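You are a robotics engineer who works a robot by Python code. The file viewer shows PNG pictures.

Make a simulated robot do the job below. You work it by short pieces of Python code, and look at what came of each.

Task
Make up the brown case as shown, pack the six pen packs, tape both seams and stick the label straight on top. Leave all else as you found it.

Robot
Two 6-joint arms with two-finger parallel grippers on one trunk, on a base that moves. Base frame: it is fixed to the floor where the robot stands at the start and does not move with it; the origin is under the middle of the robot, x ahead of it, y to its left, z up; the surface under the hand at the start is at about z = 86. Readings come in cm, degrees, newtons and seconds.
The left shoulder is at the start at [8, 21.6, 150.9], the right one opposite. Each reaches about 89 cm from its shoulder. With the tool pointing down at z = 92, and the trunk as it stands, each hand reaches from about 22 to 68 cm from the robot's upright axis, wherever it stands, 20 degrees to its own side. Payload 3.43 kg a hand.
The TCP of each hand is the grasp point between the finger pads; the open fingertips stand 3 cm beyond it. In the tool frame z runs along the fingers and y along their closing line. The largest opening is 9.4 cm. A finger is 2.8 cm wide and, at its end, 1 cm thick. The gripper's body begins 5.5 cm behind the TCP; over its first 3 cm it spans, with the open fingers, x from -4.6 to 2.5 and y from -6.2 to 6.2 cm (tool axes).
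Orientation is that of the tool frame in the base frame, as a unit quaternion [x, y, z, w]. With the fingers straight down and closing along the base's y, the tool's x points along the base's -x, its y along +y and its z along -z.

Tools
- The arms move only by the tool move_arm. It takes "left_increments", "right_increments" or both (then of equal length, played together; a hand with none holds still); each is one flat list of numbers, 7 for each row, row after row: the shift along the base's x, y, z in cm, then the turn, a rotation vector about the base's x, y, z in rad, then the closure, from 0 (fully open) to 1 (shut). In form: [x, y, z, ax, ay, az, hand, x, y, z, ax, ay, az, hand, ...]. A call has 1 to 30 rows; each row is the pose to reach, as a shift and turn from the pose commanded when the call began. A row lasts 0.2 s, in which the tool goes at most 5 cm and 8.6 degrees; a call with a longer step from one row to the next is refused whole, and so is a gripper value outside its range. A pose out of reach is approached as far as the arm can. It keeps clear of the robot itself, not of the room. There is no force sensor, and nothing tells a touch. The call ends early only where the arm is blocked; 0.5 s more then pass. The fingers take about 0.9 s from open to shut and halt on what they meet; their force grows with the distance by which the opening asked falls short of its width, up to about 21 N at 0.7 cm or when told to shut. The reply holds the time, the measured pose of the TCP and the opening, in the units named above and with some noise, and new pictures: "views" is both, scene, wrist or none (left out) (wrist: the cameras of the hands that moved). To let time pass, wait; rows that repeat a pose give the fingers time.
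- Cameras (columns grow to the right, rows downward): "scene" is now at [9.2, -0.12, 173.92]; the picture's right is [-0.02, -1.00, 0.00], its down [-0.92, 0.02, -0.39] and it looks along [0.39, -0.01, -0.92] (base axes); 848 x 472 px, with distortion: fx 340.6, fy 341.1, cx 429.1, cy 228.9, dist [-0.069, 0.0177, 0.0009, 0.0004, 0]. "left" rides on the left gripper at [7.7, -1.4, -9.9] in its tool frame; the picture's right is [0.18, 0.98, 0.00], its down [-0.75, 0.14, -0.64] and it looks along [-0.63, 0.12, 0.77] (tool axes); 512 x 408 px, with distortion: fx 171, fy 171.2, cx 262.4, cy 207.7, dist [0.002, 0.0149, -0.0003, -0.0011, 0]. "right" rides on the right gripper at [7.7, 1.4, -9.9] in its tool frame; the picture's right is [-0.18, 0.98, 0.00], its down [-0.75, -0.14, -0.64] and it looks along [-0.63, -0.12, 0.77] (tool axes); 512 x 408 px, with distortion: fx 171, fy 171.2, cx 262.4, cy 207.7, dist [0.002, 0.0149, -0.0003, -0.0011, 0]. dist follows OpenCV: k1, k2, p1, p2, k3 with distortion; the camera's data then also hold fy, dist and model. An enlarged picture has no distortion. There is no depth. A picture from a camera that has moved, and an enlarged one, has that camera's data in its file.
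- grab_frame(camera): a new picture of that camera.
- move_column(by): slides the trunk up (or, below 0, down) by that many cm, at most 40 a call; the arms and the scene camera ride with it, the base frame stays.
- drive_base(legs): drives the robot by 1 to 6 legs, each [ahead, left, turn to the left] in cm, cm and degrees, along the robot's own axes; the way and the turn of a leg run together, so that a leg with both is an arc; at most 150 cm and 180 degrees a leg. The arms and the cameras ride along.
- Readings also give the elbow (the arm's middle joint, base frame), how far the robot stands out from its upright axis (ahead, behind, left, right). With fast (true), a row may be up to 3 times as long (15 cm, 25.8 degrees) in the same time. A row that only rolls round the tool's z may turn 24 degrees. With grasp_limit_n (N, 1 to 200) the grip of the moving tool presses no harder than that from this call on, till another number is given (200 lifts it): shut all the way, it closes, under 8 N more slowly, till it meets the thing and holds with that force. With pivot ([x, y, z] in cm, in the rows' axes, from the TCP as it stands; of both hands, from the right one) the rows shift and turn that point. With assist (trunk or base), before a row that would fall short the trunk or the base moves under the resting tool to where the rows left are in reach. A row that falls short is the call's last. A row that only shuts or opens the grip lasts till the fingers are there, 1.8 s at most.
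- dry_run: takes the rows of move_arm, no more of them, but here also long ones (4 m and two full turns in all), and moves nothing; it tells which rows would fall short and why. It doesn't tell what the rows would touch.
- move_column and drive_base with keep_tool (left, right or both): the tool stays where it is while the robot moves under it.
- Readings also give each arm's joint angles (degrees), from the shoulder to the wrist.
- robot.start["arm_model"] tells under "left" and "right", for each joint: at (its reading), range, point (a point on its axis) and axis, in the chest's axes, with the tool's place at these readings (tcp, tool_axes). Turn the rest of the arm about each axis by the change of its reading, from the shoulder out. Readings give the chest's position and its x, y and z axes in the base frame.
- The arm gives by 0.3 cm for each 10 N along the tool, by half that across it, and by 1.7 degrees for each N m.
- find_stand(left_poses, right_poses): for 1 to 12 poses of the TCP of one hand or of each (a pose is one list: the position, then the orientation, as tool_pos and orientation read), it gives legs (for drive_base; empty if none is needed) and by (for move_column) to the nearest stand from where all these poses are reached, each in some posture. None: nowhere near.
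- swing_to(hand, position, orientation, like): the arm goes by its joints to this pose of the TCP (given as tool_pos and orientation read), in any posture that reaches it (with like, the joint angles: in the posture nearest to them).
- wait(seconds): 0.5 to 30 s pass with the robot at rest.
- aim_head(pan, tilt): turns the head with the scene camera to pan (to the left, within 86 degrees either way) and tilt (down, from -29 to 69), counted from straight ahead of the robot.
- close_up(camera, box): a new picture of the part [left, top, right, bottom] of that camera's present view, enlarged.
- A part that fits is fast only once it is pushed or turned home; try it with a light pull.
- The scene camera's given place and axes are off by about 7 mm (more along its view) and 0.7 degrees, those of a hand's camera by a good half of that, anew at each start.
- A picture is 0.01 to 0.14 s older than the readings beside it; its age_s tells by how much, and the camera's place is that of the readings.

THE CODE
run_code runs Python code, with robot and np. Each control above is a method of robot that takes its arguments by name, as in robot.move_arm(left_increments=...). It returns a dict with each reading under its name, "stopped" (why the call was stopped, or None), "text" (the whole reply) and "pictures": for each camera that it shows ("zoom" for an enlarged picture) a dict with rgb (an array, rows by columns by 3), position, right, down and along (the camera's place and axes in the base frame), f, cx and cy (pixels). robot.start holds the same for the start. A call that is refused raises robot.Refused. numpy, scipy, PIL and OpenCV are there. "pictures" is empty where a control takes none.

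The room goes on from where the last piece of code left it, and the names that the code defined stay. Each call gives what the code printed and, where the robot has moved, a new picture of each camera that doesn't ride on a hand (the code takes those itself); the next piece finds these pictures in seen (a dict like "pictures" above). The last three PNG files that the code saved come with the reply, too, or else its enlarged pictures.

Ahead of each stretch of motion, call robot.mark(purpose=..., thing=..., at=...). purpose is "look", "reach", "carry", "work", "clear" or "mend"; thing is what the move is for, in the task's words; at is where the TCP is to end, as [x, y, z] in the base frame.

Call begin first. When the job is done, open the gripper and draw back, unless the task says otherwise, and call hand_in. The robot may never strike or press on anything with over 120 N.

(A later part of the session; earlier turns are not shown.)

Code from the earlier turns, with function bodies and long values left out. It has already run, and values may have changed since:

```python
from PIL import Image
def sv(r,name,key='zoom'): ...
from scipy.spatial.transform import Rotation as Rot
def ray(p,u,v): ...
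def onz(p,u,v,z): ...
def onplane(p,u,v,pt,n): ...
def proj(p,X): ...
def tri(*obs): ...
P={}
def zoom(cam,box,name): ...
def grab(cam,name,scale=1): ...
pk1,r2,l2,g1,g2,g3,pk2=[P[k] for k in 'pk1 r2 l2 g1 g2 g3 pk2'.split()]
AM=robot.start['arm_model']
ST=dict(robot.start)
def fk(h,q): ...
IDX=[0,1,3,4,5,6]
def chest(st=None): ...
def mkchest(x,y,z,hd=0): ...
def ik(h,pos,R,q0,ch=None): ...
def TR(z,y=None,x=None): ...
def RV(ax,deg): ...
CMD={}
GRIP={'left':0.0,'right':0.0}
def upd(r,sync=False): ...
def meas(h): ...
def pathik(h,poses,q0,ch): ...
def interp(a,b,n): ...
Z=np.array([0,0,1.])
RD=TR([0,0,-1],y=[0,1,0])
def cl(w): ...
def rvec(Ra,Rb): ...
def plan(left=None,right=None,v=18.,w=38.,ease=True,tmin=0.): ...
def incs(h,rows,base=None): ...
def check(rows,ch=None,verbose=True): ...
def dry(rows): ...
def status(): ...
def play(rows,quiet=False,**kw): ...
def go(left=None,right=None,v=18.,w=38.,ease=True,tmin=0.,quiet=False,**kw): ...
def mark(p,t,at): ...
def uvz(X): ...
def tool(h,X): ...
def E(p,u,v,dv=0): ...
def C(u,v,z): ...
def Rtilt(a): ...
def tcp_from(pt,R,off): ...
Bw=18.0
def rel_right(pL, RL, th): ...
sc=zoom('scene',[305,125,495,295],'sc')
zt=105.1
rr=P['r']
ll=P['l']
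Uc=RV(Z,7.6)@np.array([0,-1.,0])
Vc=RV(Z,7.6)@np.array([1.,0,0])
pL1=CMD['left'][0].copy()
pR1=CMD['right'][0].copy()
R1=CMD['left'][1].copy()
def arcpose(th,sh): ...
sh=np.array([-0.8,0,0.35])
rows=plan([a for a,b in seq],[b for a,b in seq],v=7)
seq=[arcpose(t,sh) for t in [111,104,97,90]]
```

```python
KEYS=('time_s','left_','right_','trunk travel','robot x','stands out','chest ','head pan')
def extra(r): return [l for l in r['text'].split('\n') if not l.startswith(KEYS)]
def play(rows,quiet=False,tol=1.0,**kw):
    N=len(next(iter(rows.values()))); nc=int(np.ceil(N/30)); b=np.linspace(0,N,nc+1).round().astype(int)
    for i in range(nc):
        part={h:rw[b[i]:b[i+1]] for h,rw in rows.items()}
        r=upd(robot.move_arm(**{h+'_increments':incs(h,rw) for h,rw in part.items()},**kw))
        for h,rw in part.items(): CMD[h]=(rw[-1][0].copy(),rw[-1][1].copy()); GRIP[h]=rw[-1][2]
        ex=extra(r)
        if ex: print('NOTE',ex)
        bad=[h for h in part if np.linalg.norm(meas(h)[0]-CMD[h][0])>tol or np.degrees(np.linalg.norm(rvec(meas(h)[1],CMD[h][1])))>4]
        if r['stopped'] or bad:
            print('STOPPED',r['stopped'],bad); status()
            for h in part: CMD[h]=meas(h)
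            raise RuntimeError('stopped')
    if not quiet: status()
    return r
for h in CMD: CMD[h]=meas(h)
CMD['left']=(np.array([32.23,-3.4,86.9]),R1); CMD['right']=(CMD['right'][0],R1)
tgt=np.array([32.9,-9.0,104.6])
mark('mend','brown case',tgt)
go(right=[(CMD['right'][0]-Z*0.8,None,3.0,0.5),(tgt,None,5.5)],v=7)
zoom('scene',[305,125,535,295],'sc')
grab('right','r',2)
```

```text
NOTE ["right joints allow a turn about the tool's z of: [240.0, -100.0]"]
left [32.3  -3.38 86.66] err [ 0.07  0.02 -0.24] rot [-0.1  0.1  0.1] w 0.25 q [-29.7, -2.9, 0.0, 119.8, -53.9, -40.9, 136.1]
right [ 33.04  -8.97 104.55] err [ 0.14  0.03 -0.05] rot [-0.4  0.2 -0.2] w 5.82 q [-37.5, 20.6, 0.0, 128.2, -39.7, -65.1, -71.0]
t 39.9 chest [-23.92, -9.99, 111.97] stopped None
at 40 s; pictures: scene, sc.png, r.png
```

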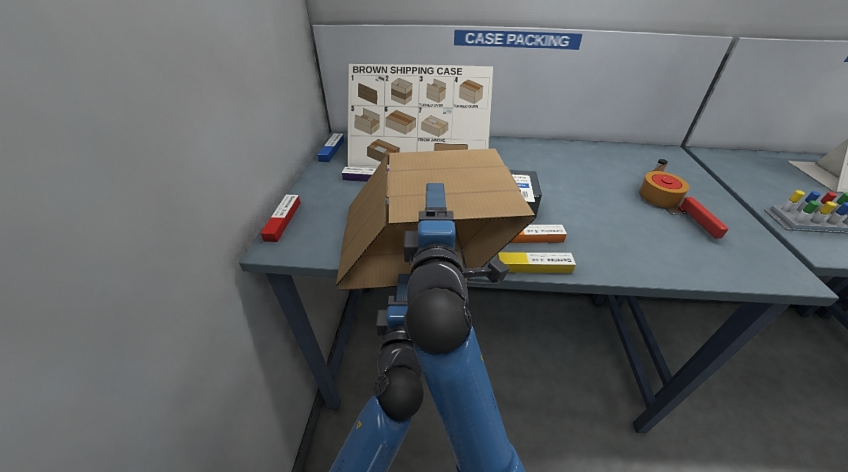

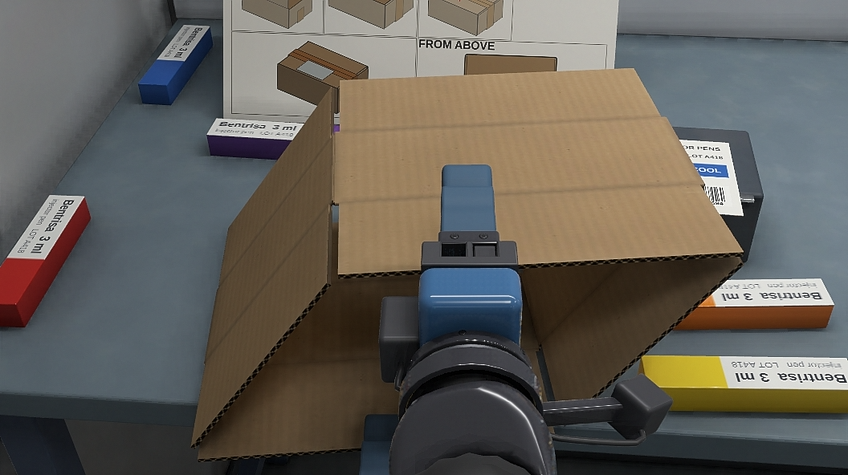

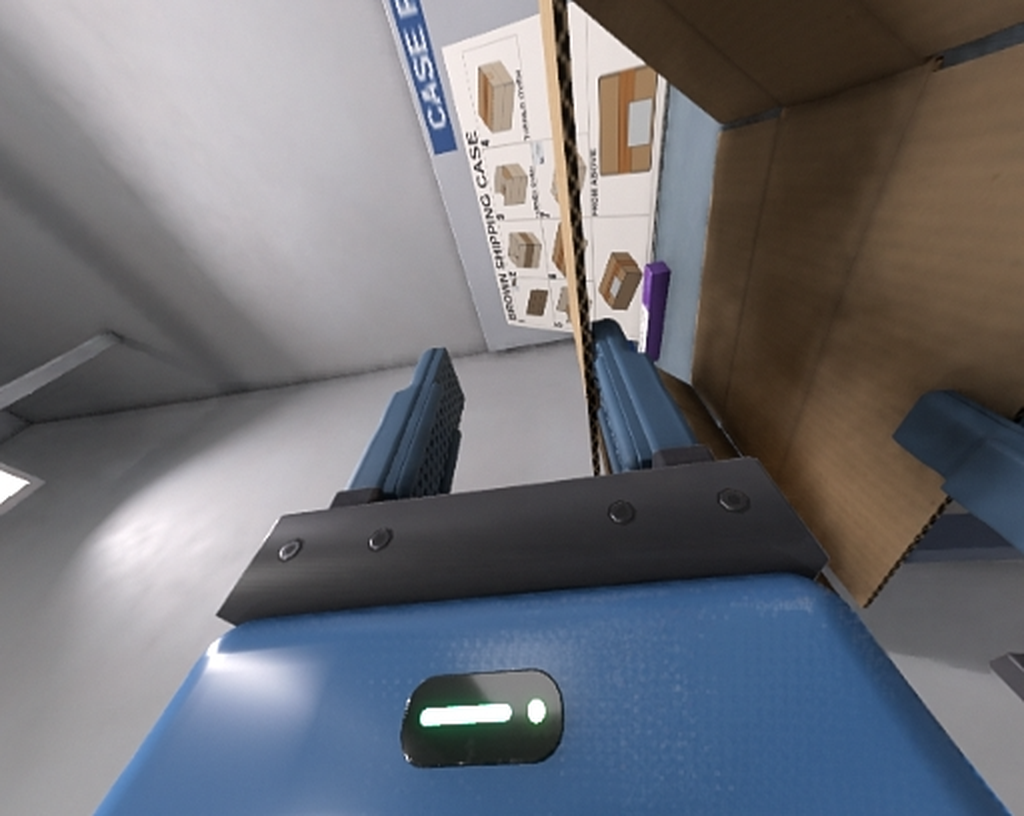

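```python
sc=P['sc']
r=upd(robot.wait(seconds=0.5)); status()
rr=P['r']
zt=102.05
for n,uv in dict(NL=(339,274),NR=(742,252),cNL=(334,204),cFL=(337,134),FL=(340,80),FR=(634,69)).items(): print(n,onz(sc,*uv,zt))
for n,uv in dict(bNL=(198,458),b2=(300,455),cbR=(538,347)).items(): print(n,onz(sc,*uv,86.8))
print(tri((rr,868/2,606/2),(sc,198,460)),tri((rr,937/2,60/2),(sc,538,347)))
tp,tR=meas('right'); print(onplane(rr,585/2,330/2,[34.3,-9,0],Vc),onplane(rr,554/2,10/2,[34.3,-9,0],Vc))
```

```text
left [32.3  -3.38 86.66] err [ 0.07  0.02 -0.24] rot [-0.1  0.1  0.1] w 0.25 q [-29.7, -2.9, 0.0, 119.8, -54.0, -41.0, 136.1]
right [ 33.06  -9.02 104.52] err [ 0.16 -0.02 -0.08] rot [-0.2  0.2 -0.1] w 5.58 q [-37.4, 20.6, 0.0, 128.2, -39.6, -65.2, -71.0]
t 40.4 chest [-23.91, -9.99, 111.97] stopped None
NL [ 33.49  -1.1  102.05]
NR [ 36.66 -26.59 102.05]
cNL [ 41.07   0.21 102.05]
cFL [ 50.36   1.2  102.05]
FL [ 59.06   2.08 102.05]
FR [ 61.95 -22.56 102.05]
bNL [31.18  9.82 86.8 ]
b2 [31.72  2.63 86.8 ]
cbR [ 43.56 -14.71  86.8 ]
(array([31.52, 10.01, 86.19]), [0.01, 0.01]) (array([ 43.94, -14.76,  86.47]), [0.03, 0.03])
[ 34.54 -10.82 102.14] [ 35.55 -18.4  102.27]
at 40 s; pictures: scene
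```

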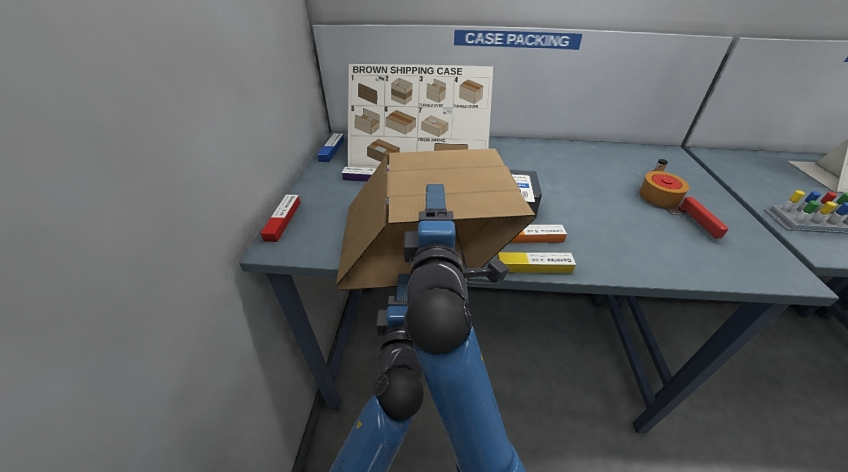

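```python
zoom('scene',[630,145,740,245],'g5')
zoom('scene',[640,150,690,190],'g6')
Image.fromarray(P['g4']['rgb']).save('g4.png')
```

```text
at 40 s; pictures: g5.png, g6.png, g4.png
```

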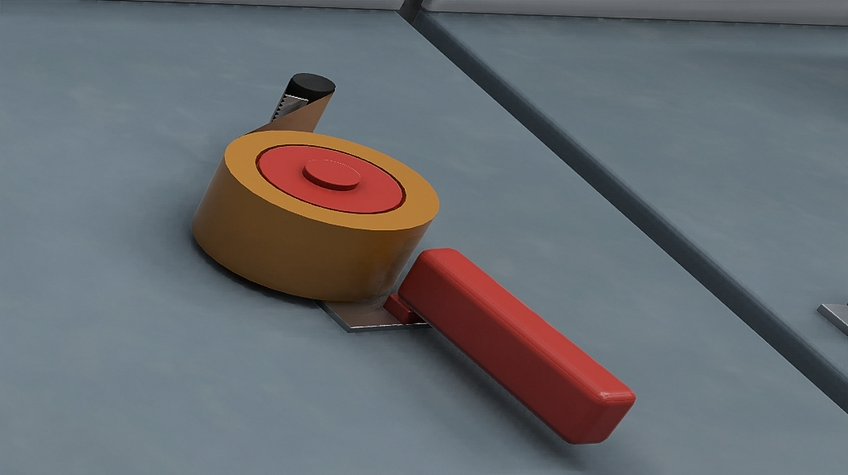

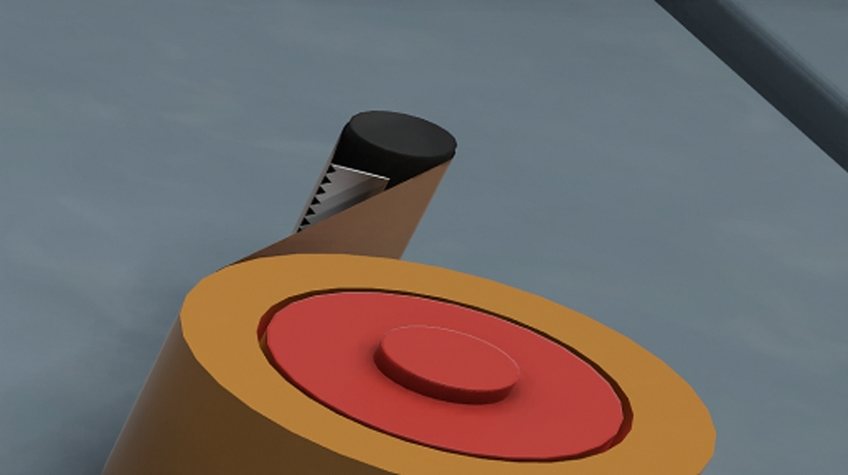

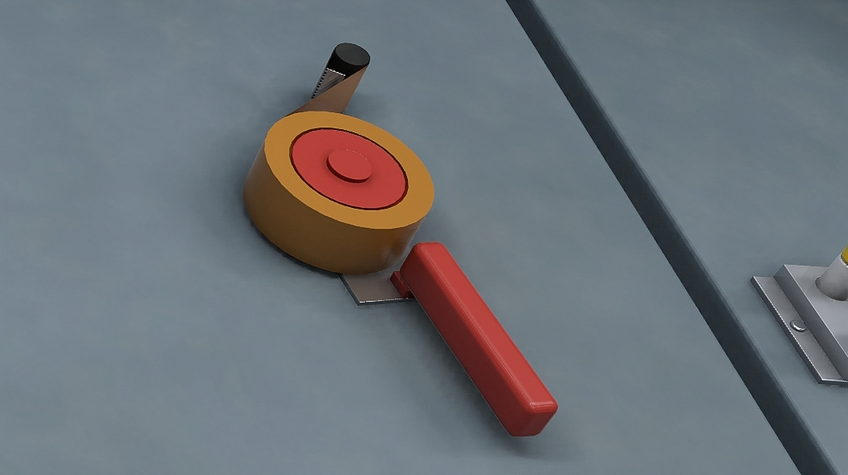

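```python
g4,g5,g6=P['g4'],P['g5'],P['g6']
G={}
for n,obs in dict(hub=[(g3,374,109),(g4,349,163),(g6,447,358),(g2,76,272)],roller=[(g1,465,102),(g4,351,54),(g6,403,133),(g2,222,344)],
  btip=[(g1,404,140),(g6,333,165),(g2,236,330)],broot=[(g1,442,155),(g6,389,179),(g2,206,329)],plate=[(g3,347,274),(g4,359,303),(g5,349,331),(g2,29,83)],
  hEL=[(g3,536,405),(g4,533,405),(g5,603,395)],hER=[(g3,566,402),(g4,556,404),(g5,634,396)],hFL=[(g3,436,207),(g4,417,244),(g5,424,251)],hFR=[(g3,463,206),(g4,439,243),(g5,451,250)],hEb=[(g3,503,430),(g4,514,435),(g5,573,443)]).items():
    X,e=tri(*obs); G[n]=X; print(n,X,e)
def circ(p,pts,z):
    Q=np.array([onz(p,*uv,z)[:2] for uv in pts]); s=np.linalg.lstsq(np.c_[2*Q,np.ones(len(Q))],(Q**2).sum(1),rcond=None)[0]; return s[:2],np.sqrt(s[2]+s[0]**2+s[1]**2)
print('roll',circ(g3,[(274,88),(335,38),(468,133),(400,192),(420,62),(310,152)],91.7))
print('roller',circ(g1,[(429,95),(455,75),(502,110),(475,130)],G['roller'][2]))
for z in (86.3,86.6,86.9): print('roll bottom',z,circ(g3,[(227,145),(255,200),(330,237),(290,227)],z))
```

```text
hub [ 66.95 -70.68  92.11] [0.11, 0.24, 0.18, 0.32]
roller [ 78.02 -75.18  92.02] [0.14, 0.29, 0.2, 0.33]
btip [ 76.82 -73.    91.82] [0.03, 0.25, 0.25]
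broot [ 76.08 -74.    91.89] [0.02, 0.28, 0.27]
plate [ 59.21 -70.27  86.66] [0.15, 0.25, 0.28, 0.39]
hEL [ 48.75 -75.29  90.42] [0.11, 0.12, 0.08]
hER [ 48.92 -76.92  90.33] [0.12, 0.15, 0.07]
hFL [ 61.37 -73.73  90.29] [0.17, 0.21, 0.05]
hFR [ 61.35 -75.14  90.43] [0.17, 0.18, 0.02]
hEb [ 48.62 -75.43  87.44] [0.15, 0.18, 0.05]
roll (array([ 67.13, -70.92]), np.float64(5.307811762287326))
roller (array([ 78.17, -75.32]), np.float64(1.1814780807227254))
roll bottom 86.3 (array([ 67.43, -71.32]), np.float64(5.420118894095573))
roll bottom 86.6 (array([ 67.23, -71.08]), np.float64(5.401561080032559))
roll bottom 86.9 (array([ 67.03, -70.84]), np.float64(5.383003265970245))
at 40 s; pictures: none, as the robot has not moved
```

```python
Uc=RV(Z,7.1)@np.array([0,-1.,0]); Vc=RV(Z,7.1)@np.array([1.,0,0])
RC=TR(Vc,x=Uc)
tgt=np.array([34.9,-9.0,101.5])
mark('reach','brown case',tgt)
go(right=[(np.array([34.9,-9.0,102.2]),RC,1.0,0.9),(tgt,None,0,0.6)],v=6)
# case frame: columns u,v,n
F0=np.stack([Uc,Vc,Z],1); O0=np.array([31.4,9.9,86.66])
CMD['left']=(CMD['left'][0],CMD['left'][1])
th_now=53.
def offs(th): return np.array([Bw*np.cos(np.radians(th)),0,Bw*np.sin(np.radians(th))+0.33])
GL=(F0.T@(meas('left')[0]-O0),F0.T@CMD['left'][1]); GR=(F0.T@(CMD['right'][0]-O0)-offs(th_now),F0.T@CMD['right'][1])
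print(GL[0],GR[0])
zoom('scene',[305,125,565,305],'sc'); zoom('right',[190,110,340,230],'rb')
```

```text
NOTE ["right joints allow a turn about the tool's z of: [240.0, -100.0]"]
left [32.32 -3.37 86.64] err [ 0.09  0.03 -0.26] rot [-0.   0.2  0.1] w 0.25 q [-29.7, -2.8, 0.0, 119.8, -53.8, -41.2, 136.0]
right [ 34.84  -8.96 101.51] err [-0.06  0.04  0.01] rot [-0.2 -0.2 -0.3] w 0.77 q [-33.4, 17.1, 0.0, 125.5, -32.4, -57.0, -71.2]
t 47.5 chest [-23.92, -10.0, 111.97] stopped None
[13.28 -0.73 -0.02] [8.36 1.14 0.13]
at 48 s; pictures: scene, sc.png, rb.png
```

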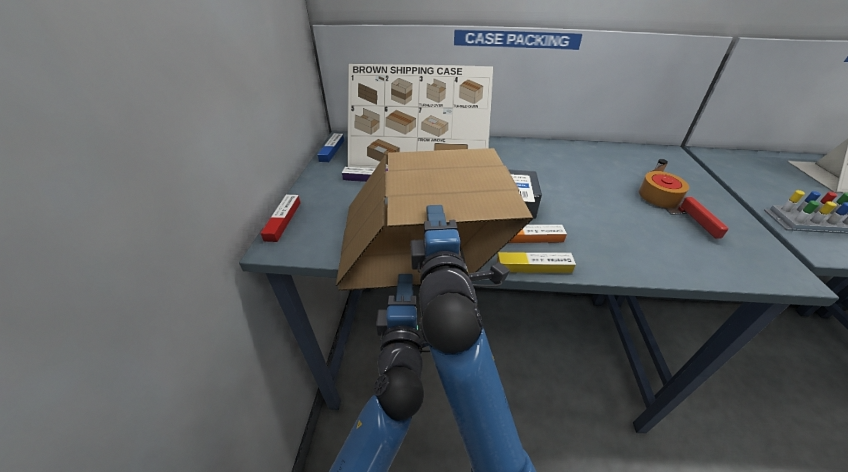

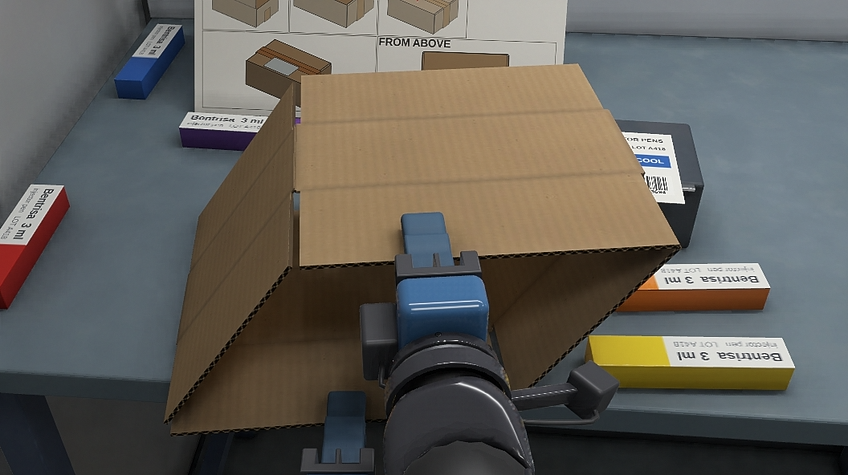

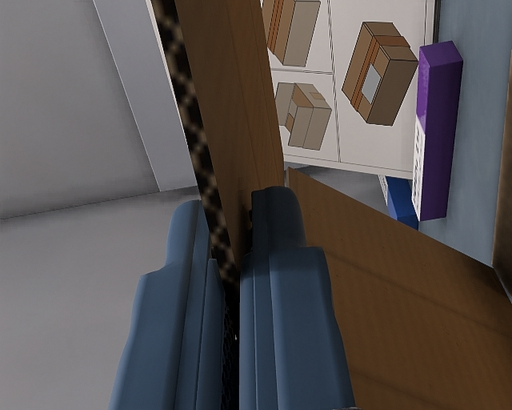

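```python
CMD['left']=(np.array([32.24,-3.22,86.6]),CMD['left'][1])
GL=(F0.T@(CMD['left'][0]+[0.08,-0.15,0.05]-O0),GL[1])
def boxframe(yaw): a=RV(Z,yaw); return a@np.array([1.,0,0]),a@np.array([0,1.,0])
def gunpose(rc,th,ex,ey,grip=(19.05*np.cos(np.radians(8.4)),19.05*np.sin(np.radians(8.4)))):
    hx=-ex*np.cos(np.radians(th))+Z*np.sin(np.radians(th)); R=TR(ey,x=hx)
    return rc+R[:,0]*grip[0]+R[:,1]*grip[1],R
def margin(h,q):
    rg=np.array(AM[h]['range'])[IDX]; x=q[IDX]
    return min((x-rg[:,0]).min(),(rg[:,1]-x).min(),abs(q[5])-5,q[3]-15)
def evalstand(ch,ztop,c=np.array([52.,-4,0]),yaw=-2.5,pick=True,show=False):
    ex,ey=boxframe(yaw); top=c+Z*ztop; m=99
    Rs=[gunpose(top+ex*14.4-Z*5,95,ex,ey),gunpose(top+ex*13+Z*1.2,90,ex,ey),gunpose(top+Z*1.2,60,ex,ey),gunpose(top-ex*14.4-Z*5,43,ex,ey)]
    q=np.array([0,20,0,90,-90,-80,0.])
    for p,R in Rs:
        q,e=ik('right',p,R,q,ch); m=min(m,margin('right',q)-20*e)
        if show: print('R',q.round(),round(e,2))
    if pick:
        q,e=ik('right',[59,-74.8,88.9],RV(Z,7)@RD,[0,20,0,80,0,-90,0],ch); m=min(m,margin('right',q)-20*e)
        if show: print('Rp',q.round(),round(e,2))
    RLh=TR(-ey*np.cos(np.radians(30))-Z*.5,x=Z)
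    q,e=ik('left',top-ex*10+ey*1.5+Z*2.7,RLh,[0,0,0,100,-70,-80,90],ch); m=min(m,margin('left',q)-20*e)
    if show: print('L',q.round(),round(e,2),fk('left',q)[2][3]@ch[1].T+ch[0])
    return m
res=[]
for hd in (0,10,20):
  for bx in (-8,-4,0):
    for by in (-12,-20,-28):
      for bz in (132,142,150.8):
        ch=mkchest(bx,by,bz,hd); res.append((round(evalstand(ch,105.2),1),hd,bx,by,bz))
res.sort(reverse=True); print(res[:14])
evalstand(mkchest(*res[0][2:],res[0][1]),105.2,show=True)
```

```text
[(np.float64(-13.6), 20, -4, -20, 142), (np.float64(-25.9), 20, 0, -20, 142), (np.float64(-31.3), 20, 0, -28, 150.8), (np.float64(-32.5), 20, -4, -28, 150.8), (np.float64(-33.1), 10, -4, -20, 142), (np.float64(-35.8), 20, -8, -28, 142), (np.float64(-36.7), 20, -8, -20, 132), (np.float64(-40.9), 10, -4, -12, 132), (np.float64(-44.4), 0, 0, -12, 132), (np.float64(-49.2), 20, 0, -12, 142), (np.float64(-49.3), 20, 0, -20, 150.8), (np.float64(-50.4), 10, 0, -20, 142), (np.float64(-59.2), 20, -4, -20, 132), (np.float64(-60.6), 10, 0, -12, 142)]
R [  8.  45.   0.  51. -91.  76. -79.] 0.0
R [  8.  41.   0.  71. -96.  76. -68.] 0.0
R [  -2.    8.    0.  121. -106.   71.  -78.] 0.0
R [ -25.  -24.    0.  134. -111.   46. -108.] 0.0
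Rp [ 58.  56.   0.  12.  -0. -68. -45.] 0.55
L [  -5.   23.    0.   88.   66. -115.  101.] 0.13 [ 12.96   7.54 110.03]
at 48 s; pictures: none, as the robot has not moved
```

```python
def dirv(az,el): a,e=np.radians(az),np.radians(el); return np.array([np.cos(a)*np.cos(e),np.sin(a)*np.cos(e),-np.sin(e)])
def evalstand(ch,ztop,c=np.array([52.,-4,0]),yaw=-2.5,show=False):
    ex,ey=boxframe(yaw); top=c+Z*ztop; m=99
    Rs=[gunpose(top+ex*14.4-Z*5,93,ex,ey),gunpose(top+ex*13+Z*1.2,90,ex,ey),gunpose(top+Z*1.2,60,ex,ey),gunpose(top-ex*14.4-Z*5,43,ex,ey)]
    q=np.array([0,40,0,60,90,-80,90.])
    for p,R in Rs:
        q,e=ik('right',p,R,q,ch); m=min(m,margin('right',q)-20*e)
        if show: print('R',q.round(),round(e,2),fk('right',q)[2][3]@ch[1].T+ch[0])
    RLh=TR(dirv(-50,45),x=-Z)
    q,e=ik('left',top-ex*9+ey*1.5+Z*2.7,RLh,[0,0,0,100,50,-80,30],ch); m=min(m,margin('left',q)-20*e)
    if show: print('L',q.round(),round(e,2),fk('left',q)[2][3]@ch[1].T+ch[0])
    return m
for zt in (105.2,):
 res=[]
 for hd in (-10,0,10,20):
  for bx in (-6,-2,2,6):
    for by in (-4,-12,-20,-28):
      for bz in (126,134,142,150.8):
        ch=mkchest(bx,by,bz,hd); res.append((round(float(evalstand(ch,zt)),1),hd,bx,by,bz))
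 res.sort(reverse=True); print(res[:20])
 evalstand(mkchest(*res[0][2:],res[0][1]),zt,show=True)
```

```text
[(26.3, 20, -2, -20, 150.8), (26.1, 10, 2, -20, 150.8), (22.5, 10, 2, -12, 150.8), (22.0, 20, -2, -12, 150.8), (21.8, 20, 2, -20, 150.8), (20.6, 10, 2, -4, 150.8), (19.9, 20, 2, -12, 150.8), (19.7, 10, 6, -12, 150.8), (18.9, 20, -2, -4, 150.8), (18.6, 10, 6, -4, 150.8), (17.8, 0, 2, -4, 150.8), (17.2, 20, 6, -12, 150.8), (17.0, 0, 6, -4, 150.8), (16.5, 0, 6, -20, 150.8), (16.4, 10, 6, -20, 150.8), (15.6, 10, -2, -20, 142), (14.9, 0, 6, -12, 150.8), (14.8, 20, 2, -4, 150.8), (14.5, 20, -6, -20, 142), (14.1, 10, -2, -4, 150.8)]
R [  8.  41.   0.  43.  92. -75.  87.] 0.0 [ 38.76 -31.91 125.81]
R [  7.  34.   0.  66.  87. -75. 101.] 0.0 [ 35.79 -32.29 122.99]
R [ -3.  -0.   0. 114.  79. -67.  86.] 0.0 [ 16.06 -36.18 114.55]
R [-30. -27.   0. 121.  86. -38.  48.] 0.0 [  4.28 -47.74 116.92]
L [-10.   2.   0. 108.  38. -85. -54.] 0.0 [  3.15   3.83 114.74]
at 48 s; pictures: none, as the robot has not moved
```

```python
LA=25.8; HT=28.0
def caseposes(c,F,th):
    # c: centre of the gripped end's opening
    O=c-F@(np.array([LA/2,0,0])+offs(th)/2)
    return (O+F@GL[0],F@GL[1]),(O+F@(GR[0]+offs(th)),F@GR[1])
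FS=np.stack([[-1,0,0],[0,0,-1],[0,-1,0]],1).astype(float)
def Fof(yaw,tilt): return RV([0,1,0],-tilt)@RV(Z,yaw)@FS
c_now=O0+F0@(np.array([LA/2,0,0])+offs(th_now)/2); print(c_now)
def evalcase(ch,lst,show=False):
    m=99;qs={'left':[0,20,0,80,0,-100,0],'right':[0,20,0,80,0,-100,0]}
    for c,F,th in lst:
        for h,(p,R) in zip(('left','right'),caseposes(c,F,th)):
            q,e=ik(h,p,R,qs[h],ch); qs[h]=q; m=min(m,margin(h,q)-20*e)
            if show: print(h,th,p,q.round(),round(e,2))
    return round(float(m),1)
res=[]
for hd in (0,10):
  for bx in (-14,-10,-6):
    for by in (-6,-12,-18):
      for yaw in (-2.5,-20):
        ch=mkchest(bx,by,150.8,hd); res.append((evalcase(ch,[(np.array([52,-4,114.]),Fof(yaw,0),90),(np.array([52,-4,116.]),Fof(yaw,0),90)]),hd,bx,by,yaw))
res.sort(reverse=True); print(res[:12])
res=[]
for cx in (22,28,34):
  for cy in (-4,-10,-16):
    for yaw in (0,-20):
      for tilt in (15,30):
        c=np.array([cx,cy,119.]);F=Fof(yaw,tilt)
        res.append((evalcase(mkchest(-24,-10,150.8),[(c,F,60),(c,F,90),(c,F,150)]),cx,cy,yaw,tilt))
res.sort(reverse=True); print(res[:12])
```

```text
[33.66 -8.28 94.01]
[(7.1, 10, -14, -12, -2.5), (6.5, 10, -14, -18, -2.5), (6.5, 10, -14, -18, -20), (6.1, 0, -14, -6, -20), (5.6, 10, -14, -6, -2.5), (4.2, 0, -14, -12, -20), (3.8, 0, -14, -18, -20), (1.1, 10, -14, -12, -20), (0.4, 10, -10, -18, -20), (-0.7, 0, -14, -6, -2.5), (-5.4, 10, -10, -6, -2.5), (-12.7, 0, -14, -12, -2.5)]
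[(6.8, 34, -16, -20, 30), (6.5, 34, -16, 0, 30), (5.6, 34, -10, -20, 30), (5.5, 34, -10, 0, 30), (5.0, 34, -4, 0, 30), (5.0, 34, -4, -20, 30), (1.5, 28, -16, 0, 30), (1.2, 28, -16, -20, 30), (0.3, 28, -10, 0, 30), (0.3, 28, -10, -20, 30), (-1.8, 28, -4, -20, 30), (-2.8, 28, -4, 0, 30)]
at 48 s; pictures: none, as the robot has not moved
```

```python
res=[]
for hd in (0,12,24):
  for bx in (-17,-13,-9):
    for by in (-6,-14,-22):
      for yaw in (-2.5,-20,-35):
        ch=mkchest(bx,by,150.8,hd); c=np.array([52,-3,115.]); F=Fof(yaw,0)
        res.append((evalcase(ch,[(c,F,90),(c,F,120),(c,F,148)]),hd,bx,by,yaw))
res.sort(reverse=True); print(res[:16])
m,hd,bx,by,yaw=res[0]; c=np.array([52,-3,115.]); F=Fof(yaw,0)
evalcase(mkchest(bx,by,150.8,hd),[(c,F,60),(c,F,90),(c,F,120),(c,F,148)],True)
```

```text
[(-33.0, 12, -13, -14, -20), (-36.3, 12, -13, -6, -2.5), (-45.6, 12, -13, -22, -20), (-46.6, 24, -9, -14, -2.5), (-51.9, 24, -9, -22, -2.5), (-54.3, 12, -9, -22, -35), (-56.7, 24, -9, -6, -2.5), (-56.9, 0, -13, -6, -35), (-57.8, 12, -13, -14, -2.5), (-57.9, 12, -9, -14, -35), (-66.8, 0, -13, -14, -35), (-69.3, 12, -9, -6, -35), (-69.6, 0, -13, -22, -35), (-70.6, 12, -9, -6, -20), (-73.7, 12, -17, -6, -20), (-79.1, 24, -13, -14, -20)]
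left 60 [ 58.6    3.08 115.73] [-17.  72.   0.  12.  -1. -86. -15.] 2.68
right 60 [ 49.27 -10.62 113.86] [ -13.   37.    0.   78.    0. -115.   45.] 0.22
left 90 [ 54.78   5.75 115.73] [-15.  77.   0.   2.  -1. -83. -17.] 0.32
right 90 [ 53.09 -13.29 113.86] [  -9.   41.    0.   71.    0. -112.   41.] 0.0
left 120 [ 50.14   6.16 115.73] [-15.  76.   0.   2.  -1. -87. -17.] 4.07
right 120 [ 57.73 -13.7  113.86] [  -7.   50.    0.   55.    0. -104.   39.] 0.0
left 148 [ 46.16   4.39 115.73] [-17.  75.   0.   2.  -1. -89. -15.] 7.16
right 148 [ 61.71 -11.93 113.86] [ -7.  65.   0.  24.   0. -89.  39.] 0.0
at 48 s; pictures: none, as the robot has not moved
```

```python
def corners(c,F,th):
    O=c-F@(np.array([LA/2,0,0])+offs(th)/2)
    return np.array([O+F@(np.array([s,v,0])+o) for s in(0,LA) for v in np.linspace(0,HT,8) for o in(np.zeros(3),offs(th))])
def clear(c,F,th):
    X=corners(c,F,th); return float(np.min(np.maximum(X[:,2]-np.where((X[:,1]<-20)&(X[:,0]>54),93,np.where(X[:,1]<-20,89,86)),35-X[:,0])))
res=[]
for cx in (26,31,36):
  for cy in (-4,-10,-16):
    for yaw in (0,-15):
      for tilt in (30,45,60):
       for cz in (119,123):
        c=np.array([cx,cy,cz*1.]);F=Fof(yaw,tilt); k=min(clear(c,F,t) for t in(53,90,120,155))
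        if k>1.5: res.append((evalcase(mkchest(-24,-10,150.8),[(c,F,60),(c,F,90),(c,F,120),(c,F,155)]),cx,cy,cz,yaw,tilt,round(k,1)))
res.sort(reverse=True); print(res[:24])
m,cx,cy,cz,yaw,tilt,k=res[0]; c=np.array([cx,cy,cz*1.]); F=Fof(yaw,tilt)
evalcase(mkchest(-24,-10,150.8),[(c,F,60),(c,F,90),(c,F,120),(c,F,155)],True)
```

```text
[(29.9, 36, -16, 119, -15, 60, 2.0), (29.8, 36, -10, 119, -15, 60, 2.0), (26.7, 36, -4, 119, -15, 60, 2.0), (26.5, 36, -16, 123, 0, 60, 4.1), (26.1, 36, -16, 123, -15, 60, 6.0), (25.8, 36, -10, 123, -15, 60, 6.0), (25.6, 36, -10, 123, 0, 60, 4.8), (22.6, 36, -4, 123, 0, 60, 4.8), (22.6, 36, -4, 123, -15, 60, 6.0), (21.2, 31, -10, 119, -15, 60, 2.0), (21.1, 31, -16, 119, -15, 60, 2.0), (18.0, 31, -4, 119, -15, 60, 2.0), (17.7, 31, -16, 123, 0, 60, 4.1), (17.6, 31, -10, 123, -15, 60, 6.0), (17.1, 31, -16, 123, -15, 60, 6.0), (17.0, 31, -10, 123, 0, 60, 4.8), (15.4, 36, -16, 123, -15, 45, 3.3), (14.6, 36, -10, 123, 0, 45, 2.3), (14.2, 36, -10, 123, -15, 45, 3.3), (14.2, 31, -4, 123, -15, 60, 6.0), (13.9, 36, -4, 123, 0, 45, 2.3), (13.9, 31, -4, 123, 0, 60, 4.8), (13.5, 26, -10, 119, -15, 60, 2.0), (13.4, 36, -4, 123, -15, 45, 3.3)]
left 60 [ 38.39  -9.37 124.59] [-30.  21.   0. 109. -26. -80.   8.] 0.0
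right 60 [ 35.96 -23.83 116.65] [-13.   3.   0. 116. -13. -60.  28.] 0.0
left 90 [ 36.37  -7.04 121.1 ] [-28.  14.   0. 112. -25. -76.   8.] 0.0
right 90 [ 37.98 -26.16 120.15] [ -8.   8.   0. 117.  -8. -65.  23.] 0.0
left 120 [ 34.04  -7.04 117.07] [-30.   9.   0. 112. -27. -72.  12.] 0.0
right 120 [ 40.31 -26.16 124.18] [ -8.  14.   0. 116.  -7. -71.  21.] 0.0
left 155 [ 31.76  -9.95 113.11] [-35.   6.   0. 108. -32. -68.  20.] 0.0
right 155 [ 42.59 -23.25 128.14] [-12.  21.   0. 114. -10. -76.  23.] 0.0
at 48 s; pictures: none, as the robot has not moved
```

```python
def casepath(keys,n=6):
    L=[];Rr=[];mc=99
    for (c0,Fa,t0),(c1,Fb,t1) in zip(keys[:-1],keys[1:]):
        rv=rvec(Fa,Fb)
        for f in np.linspace(0,1,n+1)[1:]:
            c=c0+(c1-c0)*f; F=Rot.from_rotvec(rv*f).as_matrix()@Fa; th=t0+(t1-t0)*f
            a,b=caseposes(c,F,th); L.append((*a,0)); Rr.append((*b,0)); mc=min(mc,clear(c,F,th))
    print('clearance',round(mc,1)); return L,Rr
cA=np.array([36,-12,124.5]); FA=Fof(-5,45)
mark('carry','brown case',caseposes(cA,FA,60)[1][0])
old={h:meas(h)[0] for h in CMD}; oc={h:CMD[h] for h in CMD}
r=upd(robot.move_column(by=38.8)); print(extra(r))
dz=np.mean([meas(h)[0][2]-old[h][2] for h in CMD]); print(dz)
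for h in CMD: CMD[h]=(oc[h][0]+Z*dz,oc[h][1])
status()
c1_=c_now+Z*dz
L,Rr=casepath([(c1_,F0,th_now),(cA,FA,62)],12)
rows=plan(L,Rr,v=10,w=28); check(rows); dry(rows)
zoom('scene',[280,120,580,340],'sc')
```

```text
[]
38.6
left [ 32.16  -3.16 125.3 ] err [-0.08  0.06  0.1 ] rot [-0.1  0.3  0.1] w 0.25 q [-29.7, -2.8, 0.0, 120.4, -53.3, -41.6, 135.4]
right [ 35.14  -9.1  140.05] err [ 0.24 -0.1  -0.05] rot [-0.2 -0.1 -0.3] w 0.77 q [-33.4, 17.6, 0.0, 125.7, -32.2, -57.5, -71.5]
t 52.9 chest [-23.8, -9.97, 150.48] stopped None
clearance 5.3
left rows 21 err 0.0 maxstep 11.4 
  min [ -29.   -3.    0.  111.  -52. -103.    8.] max [-16.  31.   0. 128.  -5. -41. 133.] end [ -21.   31.    0.  111.  -14. -103.    8.]
right rows 21 err 0.0 maxstep 5.4 
  min [-33.  17.   0. 118. -36. -93. -70.] max [-17.  20.   0. 126. -12. -58.  16.] end [-17.  19.   0. 118. -12. -93.  16.]
every row is in reach
at 53 s; pictures: scene, sc.png
```

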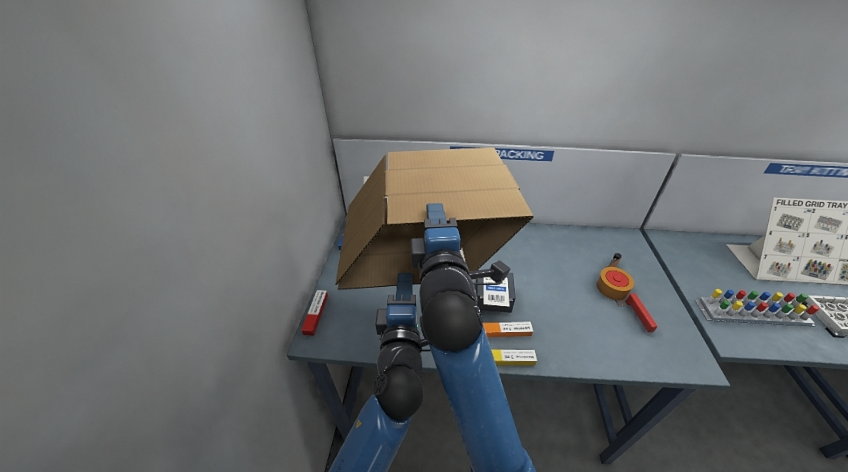

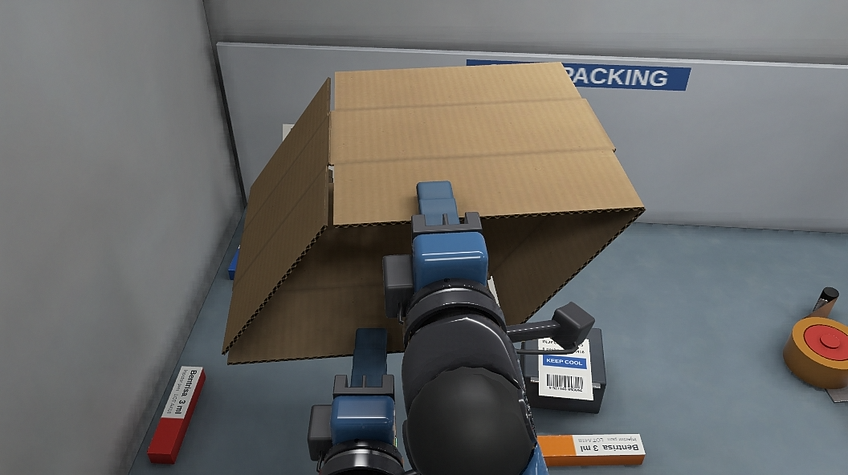

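```python
play(rows,quiet=True)
L,Rr=casepath([(cA,FA,62),(cA,FA,120)],8)
mark('work','brown case',Rr[-1][0])
go(L,Rr,v=6)
zoom('scene',[280,160,580,380],'sc'); grab('left','l',2); grab('right','r',2)
```

```text
NOTE ["left joints allow a turn about the tool's z of: [180.0, -160.0]", "right joints allow a turn about the tool's z of: [150.0, -180.0]"]
clearance 6.2
NOTE ["left joints allow a turn about the tool's z of: [180.0, -160.0]", "right joints allow a turn about the tool's z of: [150.0, -180.0]"]
left [ 32.66  -3.76 122.33] err [ 0.12 -0.12  0.26] rot [ 0.2 -0.2  0. ] w 0.25 q [-23.9, 17.3, 0.0, 120.5, -15.9, -99.6, 10.7]
right [ 42.51 -20.87 129.84] err [-0.17 -0.02  0.27] rot [-0.2  0.1 -0. ] w 0.77 q [-13.6, 32.4, 0.0, 109.0, -9.8, -97.5, 13.4]
t 61.0 chest [-23.83, -9.99, 150.48] stopped None
at 61 s; pictures: scene, sc.png, l.png, r.png
```

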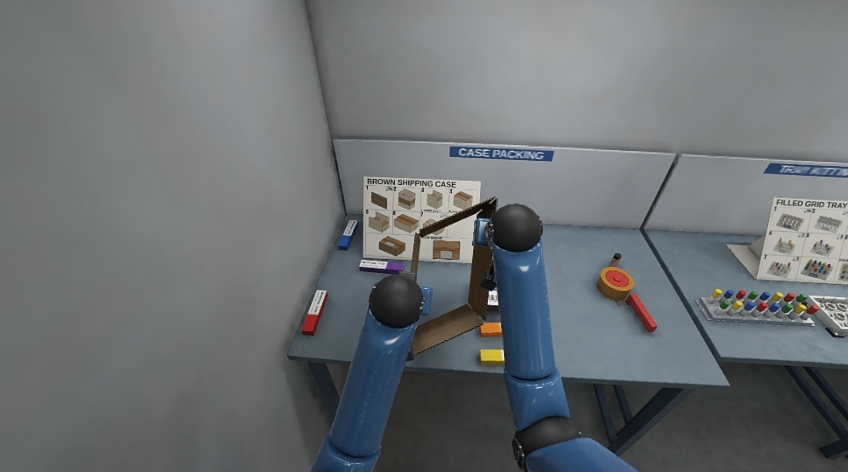

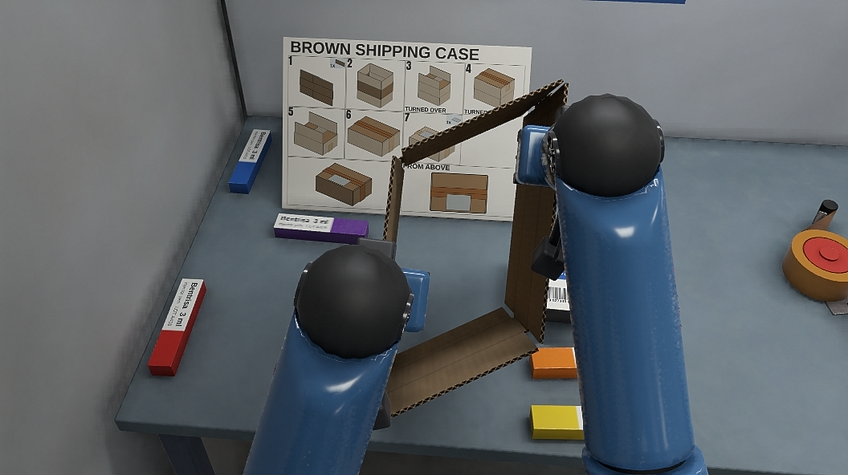

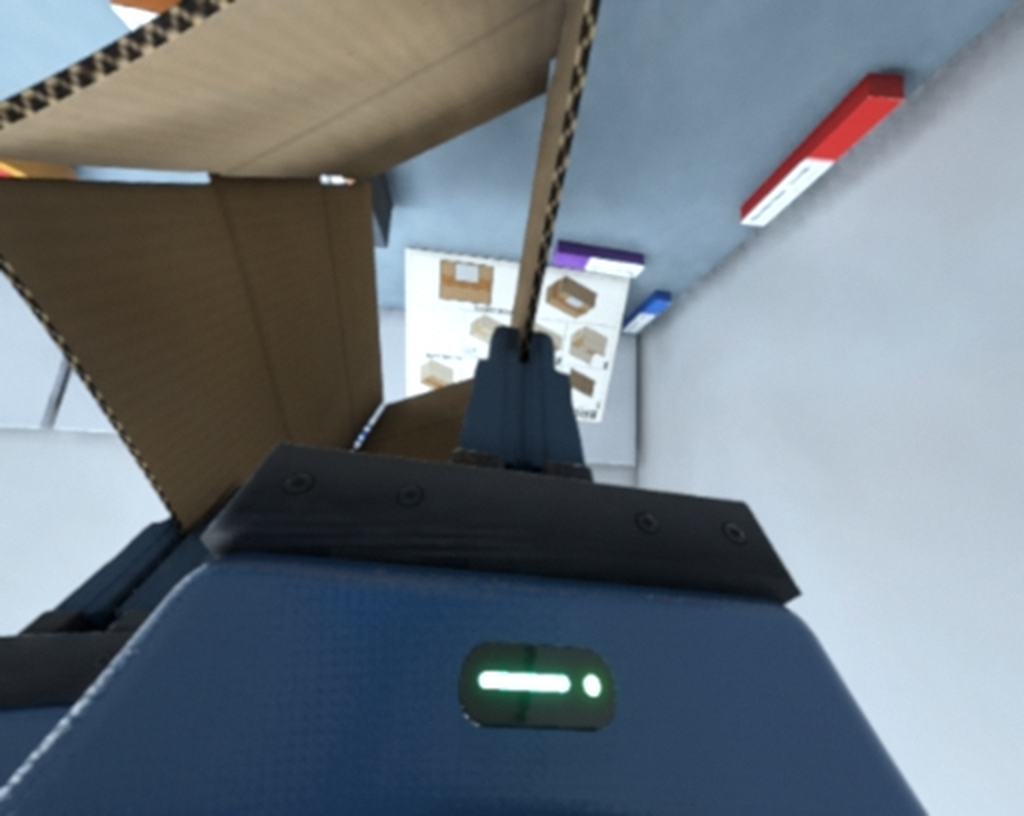

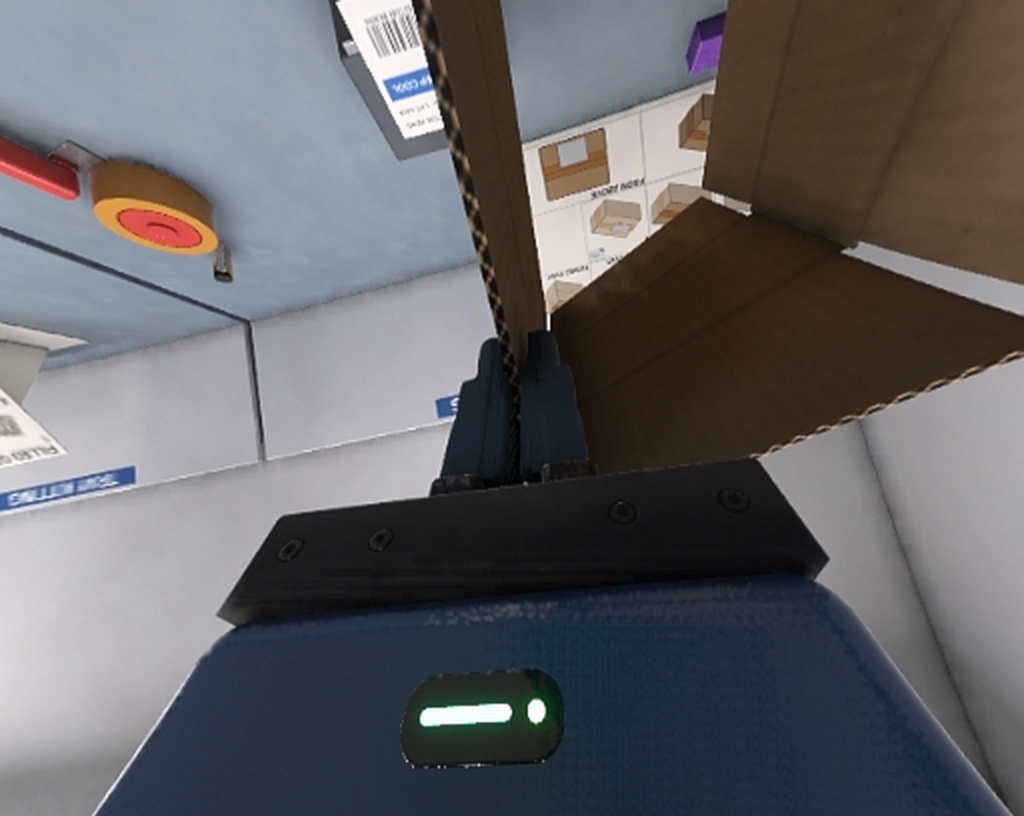

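```python
def extra(r): return [l for l in r['text'].split('\n') if not l.startswith(KEYS) and 'joints allow' not in l]
L,Rr=casepath([(cA,FA,120),(cA,FA,143)],4)
mark('work','brown case',Rr[-1][0])
go(L,Rr,v=6)
upd(robot.wait(seconds=2))
zoom('scene',[280,160,580,380],'sa')
# back to square, swinging toward upright on the way
cB=np.array([36,-8,121.]); FB=Fof(-2.5,22)
L,Rr=casepath([(cA,FA,143),(cA+[0,2,-1],Fof(-4,38),100),(cB,FB,90)],6)
rows=plan(L,Rr,v=8,w=25); check(rows); dry(rows)
for hd,bx,by in((10,-14,-14),(8,-14,-12),(10,-15,-12)):
    print(hd,bx,by,evalcase(mkchest(bx,by,150.5,hd),[(np.array([52,-4,114.]),Fof(-2.5,0),90),(np.array([52,-4,118.]),Fof(-2.5,10),90)],True))
```

```text
clearance 4.9
left [ 30.63  -5.81 120.65] err [ 0.13 -0.04  0.62] rot [-0.3 -0.5  0.7] w 0.51 q [-28.1, 14.2, 0.0, 121.0, -18.5, -97.7, 15.2]
right [ 44.63 -18.57 131.71] err [-0.09  0.15  0.1 ] rot [-0.5  0.4  0.6] w 0.93 q [-15.6, 37.5, 0.0, 103.7, -11.1, -97.4, 14.1]
t 62.9 chest [-23.84, -9.99, 150.48] stopped None
clearance 4.1
left rows 10 err 1.44 maxstep 3.8 
  min [ -27.   14.    0.  104.  -18. -115.    8.] max [-13.  30.   0. 121.  -5. -98.  14.] end [ -13.   30.    0.  104.   -5. -115.    8.]
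right rows 10 err 0.0 maxstep 3.6 
  min [ -16.   31.    0.   95.  -11. -109.   14.] max [-15.  37.   0. 106.  -6. -97.  16.] end [ -16.   35.    0.   95.   -6. -109.   16.]
left hand would fall short: row 9, 10, 11 (row 9: joint 5 at its end (1 is at the shoulder); short by 0.6 cm and 4.0 degrees; no clear posture reaches the last pose from here; it does with the base -7.1 cm ahead and 7.1 to the left; it does with the tool turned by [10.0, -11.0, 3.0] degrees about the base axes; with assist the robot looks for a place from which the rows are in reach)
left 90 [ 52.02   5.18 114.73] [ -13.   55.    0.   46.    0. -106.    1.] 0.0
right 90 [ 56.14 -13.49 112.86] [  -9.   50.    0.   52.    0. -103.   22.] 0.0
left 90 [ 51.89   5.18 118.72] [ -13.   48.    0.   66.   -1. -109.    1.] 0.0
right 90 [ 56.27 -13.49 117.6 ] [ -10.   45.    0.   70.   -4. -106.   22.] 0.0
10 -14 -14 5.6
left 90 [ 52.02   5.18 114.73] [ -13.   53.    0.   50.    0. -107.    2.] 0.0
right 90 [ 56.14 -13.49 112.86] [ -10.   50.    0.   52.    0. -102.   20.] 0.0
left 90 [ 51.89   5.18 118.72] [ -13.   47.    0.   69.   -1. -111.    2.] 0.0
right 90 [ 56.27 -13.49 117.6 ] [ -11.   46.    0.   69.   -3. -105.   20.] 0.0
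8 -14 -12 4.5
left 90 [ 52.02   5.18 114.73] [ -15.   59.    0.   39.    0. -102.    2.] 0.0
right 90 [ 56.14 -13.49 112.86] [  -7.   51.    0.   51.    0. -102.   20.] 0.0
left 90 [ 51.89   5.18 118.72] [ -15.   51.    0.   62.   -1. -107.    2.] 0.0
right 90 [ 56.27 -13.49 117.6 ] [  -8.   46.    0.   69.   -3. -105.   20.] 0.0
10 -15 -12 7.8
at 65 s; pictures: scene, sa.png
```

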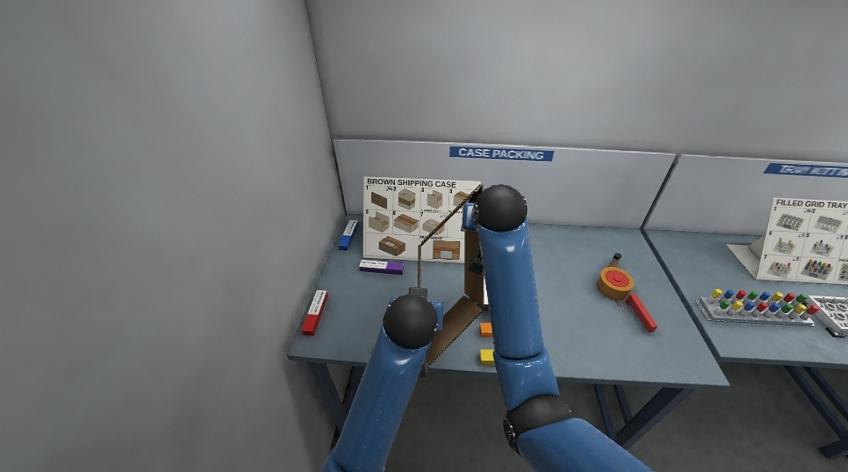

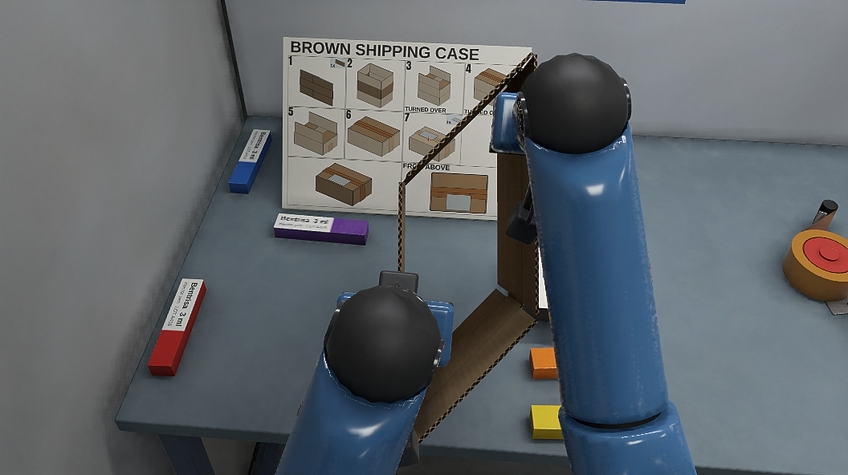

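```python
L,Rr=casepath([(cA,FA,143),(cA,Fof(-8,42),90)],8)
mark('work','brown case',Rr[-1][0])
go(L,Rr,v=8)
def drive(legs,**kw):
    c0,R0=chest(); oc=dict(CMD)
    r=upd(robot.drive_base(legs=legs,**kw)); 
    if extra(r) or r['stopped']: print('NOTE',r['stopped'],extra(r))
    c1,R1_=chest(); dR=R1_@R0.T
    keep=kw.get('keep_tool')
    for h in CMD:
        if keep in (h,'both'): continue
        CMD[h]=(c1+dR@(oc[h][0]-c0),dR@oc[h][1])
    status(); print(ST['robot x, y, heading']); return (lambda p:c1+dR@(p-c0)),dR
def legto(x,y,hd):
    # one leg whose arc ends at x,y,hd
    c,R=chest(); h0=np.degrees(np.arctan2(R[1,0],R[0,0])); d=R.T@np.array([x-c[0],y-c[1],0]); a=np.radians(hd-h0)
    if abs(a)>1e-4:
        M=np.array([[np.sin(a)/a,-(1-np.cos(a))/a],[(1-np.cos(a))/a,np.sin(a)/a]]); d=np.linalg.solve(M,d[:2])
    return [round(float(d[0]),2),round(float(d[1]),2),round(float(hd-h0),2)]
mark('carry','brown case',[56,-13.5,113])
T,dR=drive([legto(-15,-12,10)])
c2=T(cA); F2=dR@Fof(-8,42)
cS=np.array([52,-4,116.5]); FS1=Fof(-2.5,0)
L,Rr=casepath([(c2,F2,90),(np.array([50,-4,120.5]),Fof(-1,17),90),(cS,FS1,90)],5)
rows=plan(L,Rr,v=9,w=25); check(rows); dry(rows)
zoom('scene',[280,160,580,380],'sa')
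```

```text
clearance 5.4
left [ 35.97  -2.86 126.01] err [-0.21  0.    0.37] rot [0.2 0.5 0.1] w 0.24 q [-20.5, 26.8, 0.0, 114.7, -13.5, -106.1, 4.9]
right [ 39.24 -21.65 126.17] err [0.1  0.19 0.37] rot [-0.1  0.1  0.2] w 0.72 q [-13.3, 25.8, 0.0, 114.1, -9.1, -98.6, 16.5]
t 67.2 chest [-23.83, -9.99, 150.48] stopped None
left [ 42.97   5.38 125.83] err [ 0.06 -0.03  0.37] rot [ 0.2  0.1 -0.2] w 0.24 q [-20.5, 26.7, 0.0, 114.8, -13.5, -105.8, 4.7]
right [ 49.16 -12.67 126.09] err [0.07 0.11 0.46] rot [-0.3  0.  -0.1] w 0.72 q [-13.3, 26.0, 0.0, 114.0, -9.2, -98.6, 16.5]
t 68.5 chest [-14.94, -11.92, 150.42] stopped None
[-15.35, -12.4, 10.0]
clearance 2.5
left rows 11 err 0.0 maxstep 10.3 
  min [ -20.   27.    0.   43.  -13. -111.    2.] max [ -15.   59.    0.  113.    0. -106.    5.] end [ -15.   59.    0.   43.    0. -106.    2.]
right rows 11 err 0.0 maxstep 8.1 
  min [ -13.   26.    0.   54.   -9. -108.   17.] max [ -7.  52.   0. 113.   0. -99.  20.] end [  -7.   52.    0.   54.    0. -106.   20.]
every row is in reach
at 68 s; pictures: scene, sa.png
```

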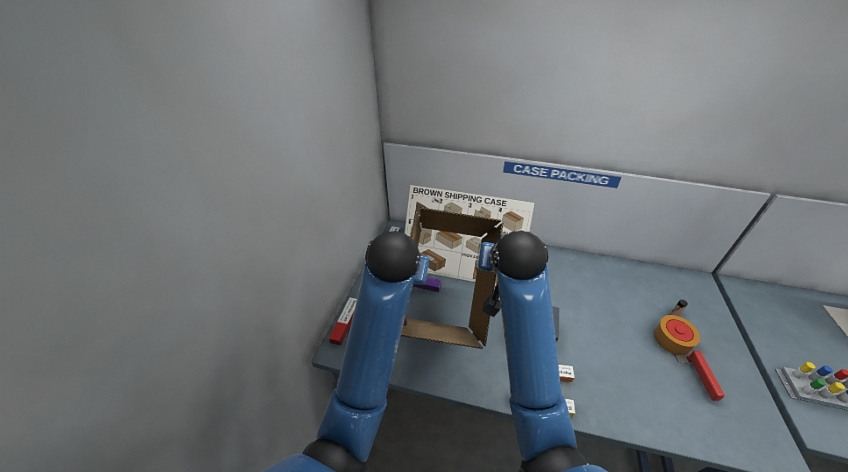

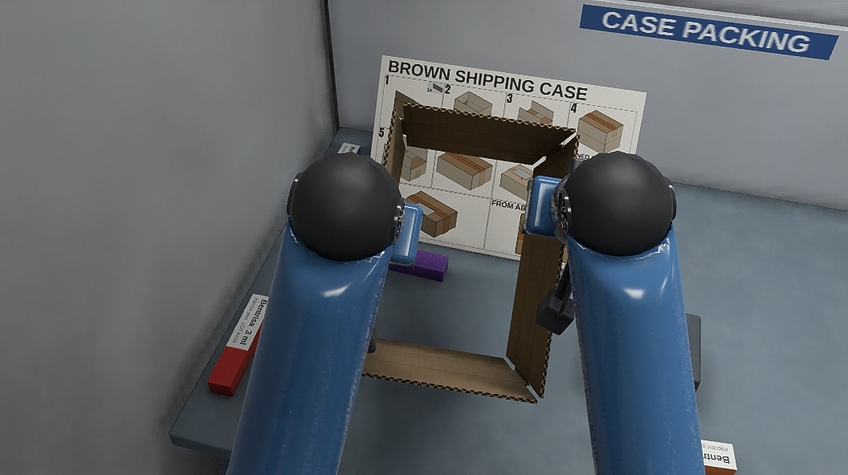

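```python
mark('carry','brown case',Rr[-1][0])
play(rows)
zoom('scene',[330,220,590,420],'sa'); grab('left','l',2); grab('right','r',2)
```

```text
left [ 51.79   4.88 117.71] err [-0.23 -0.3   0.48] rot [ 0.3 -0.2 -0.2] w 0.24 q [-15.1, 58.6, 0.0, 44.2, -0.2, -107.2, 2.5]
right [ 56.01 -13.42 115.76] err [-0.13  0.07  0.4 ] rot [0.  0.  0.1] w 0.72 q [-7.2, 52.1, 0.0, 54.1, 0.0, -106.2, 19.5]
t 72.2 chest [-15.29, -11.98, 150.39] stopped None
at 72 s; pictures: scene, sa.png, l.png, r.png
```

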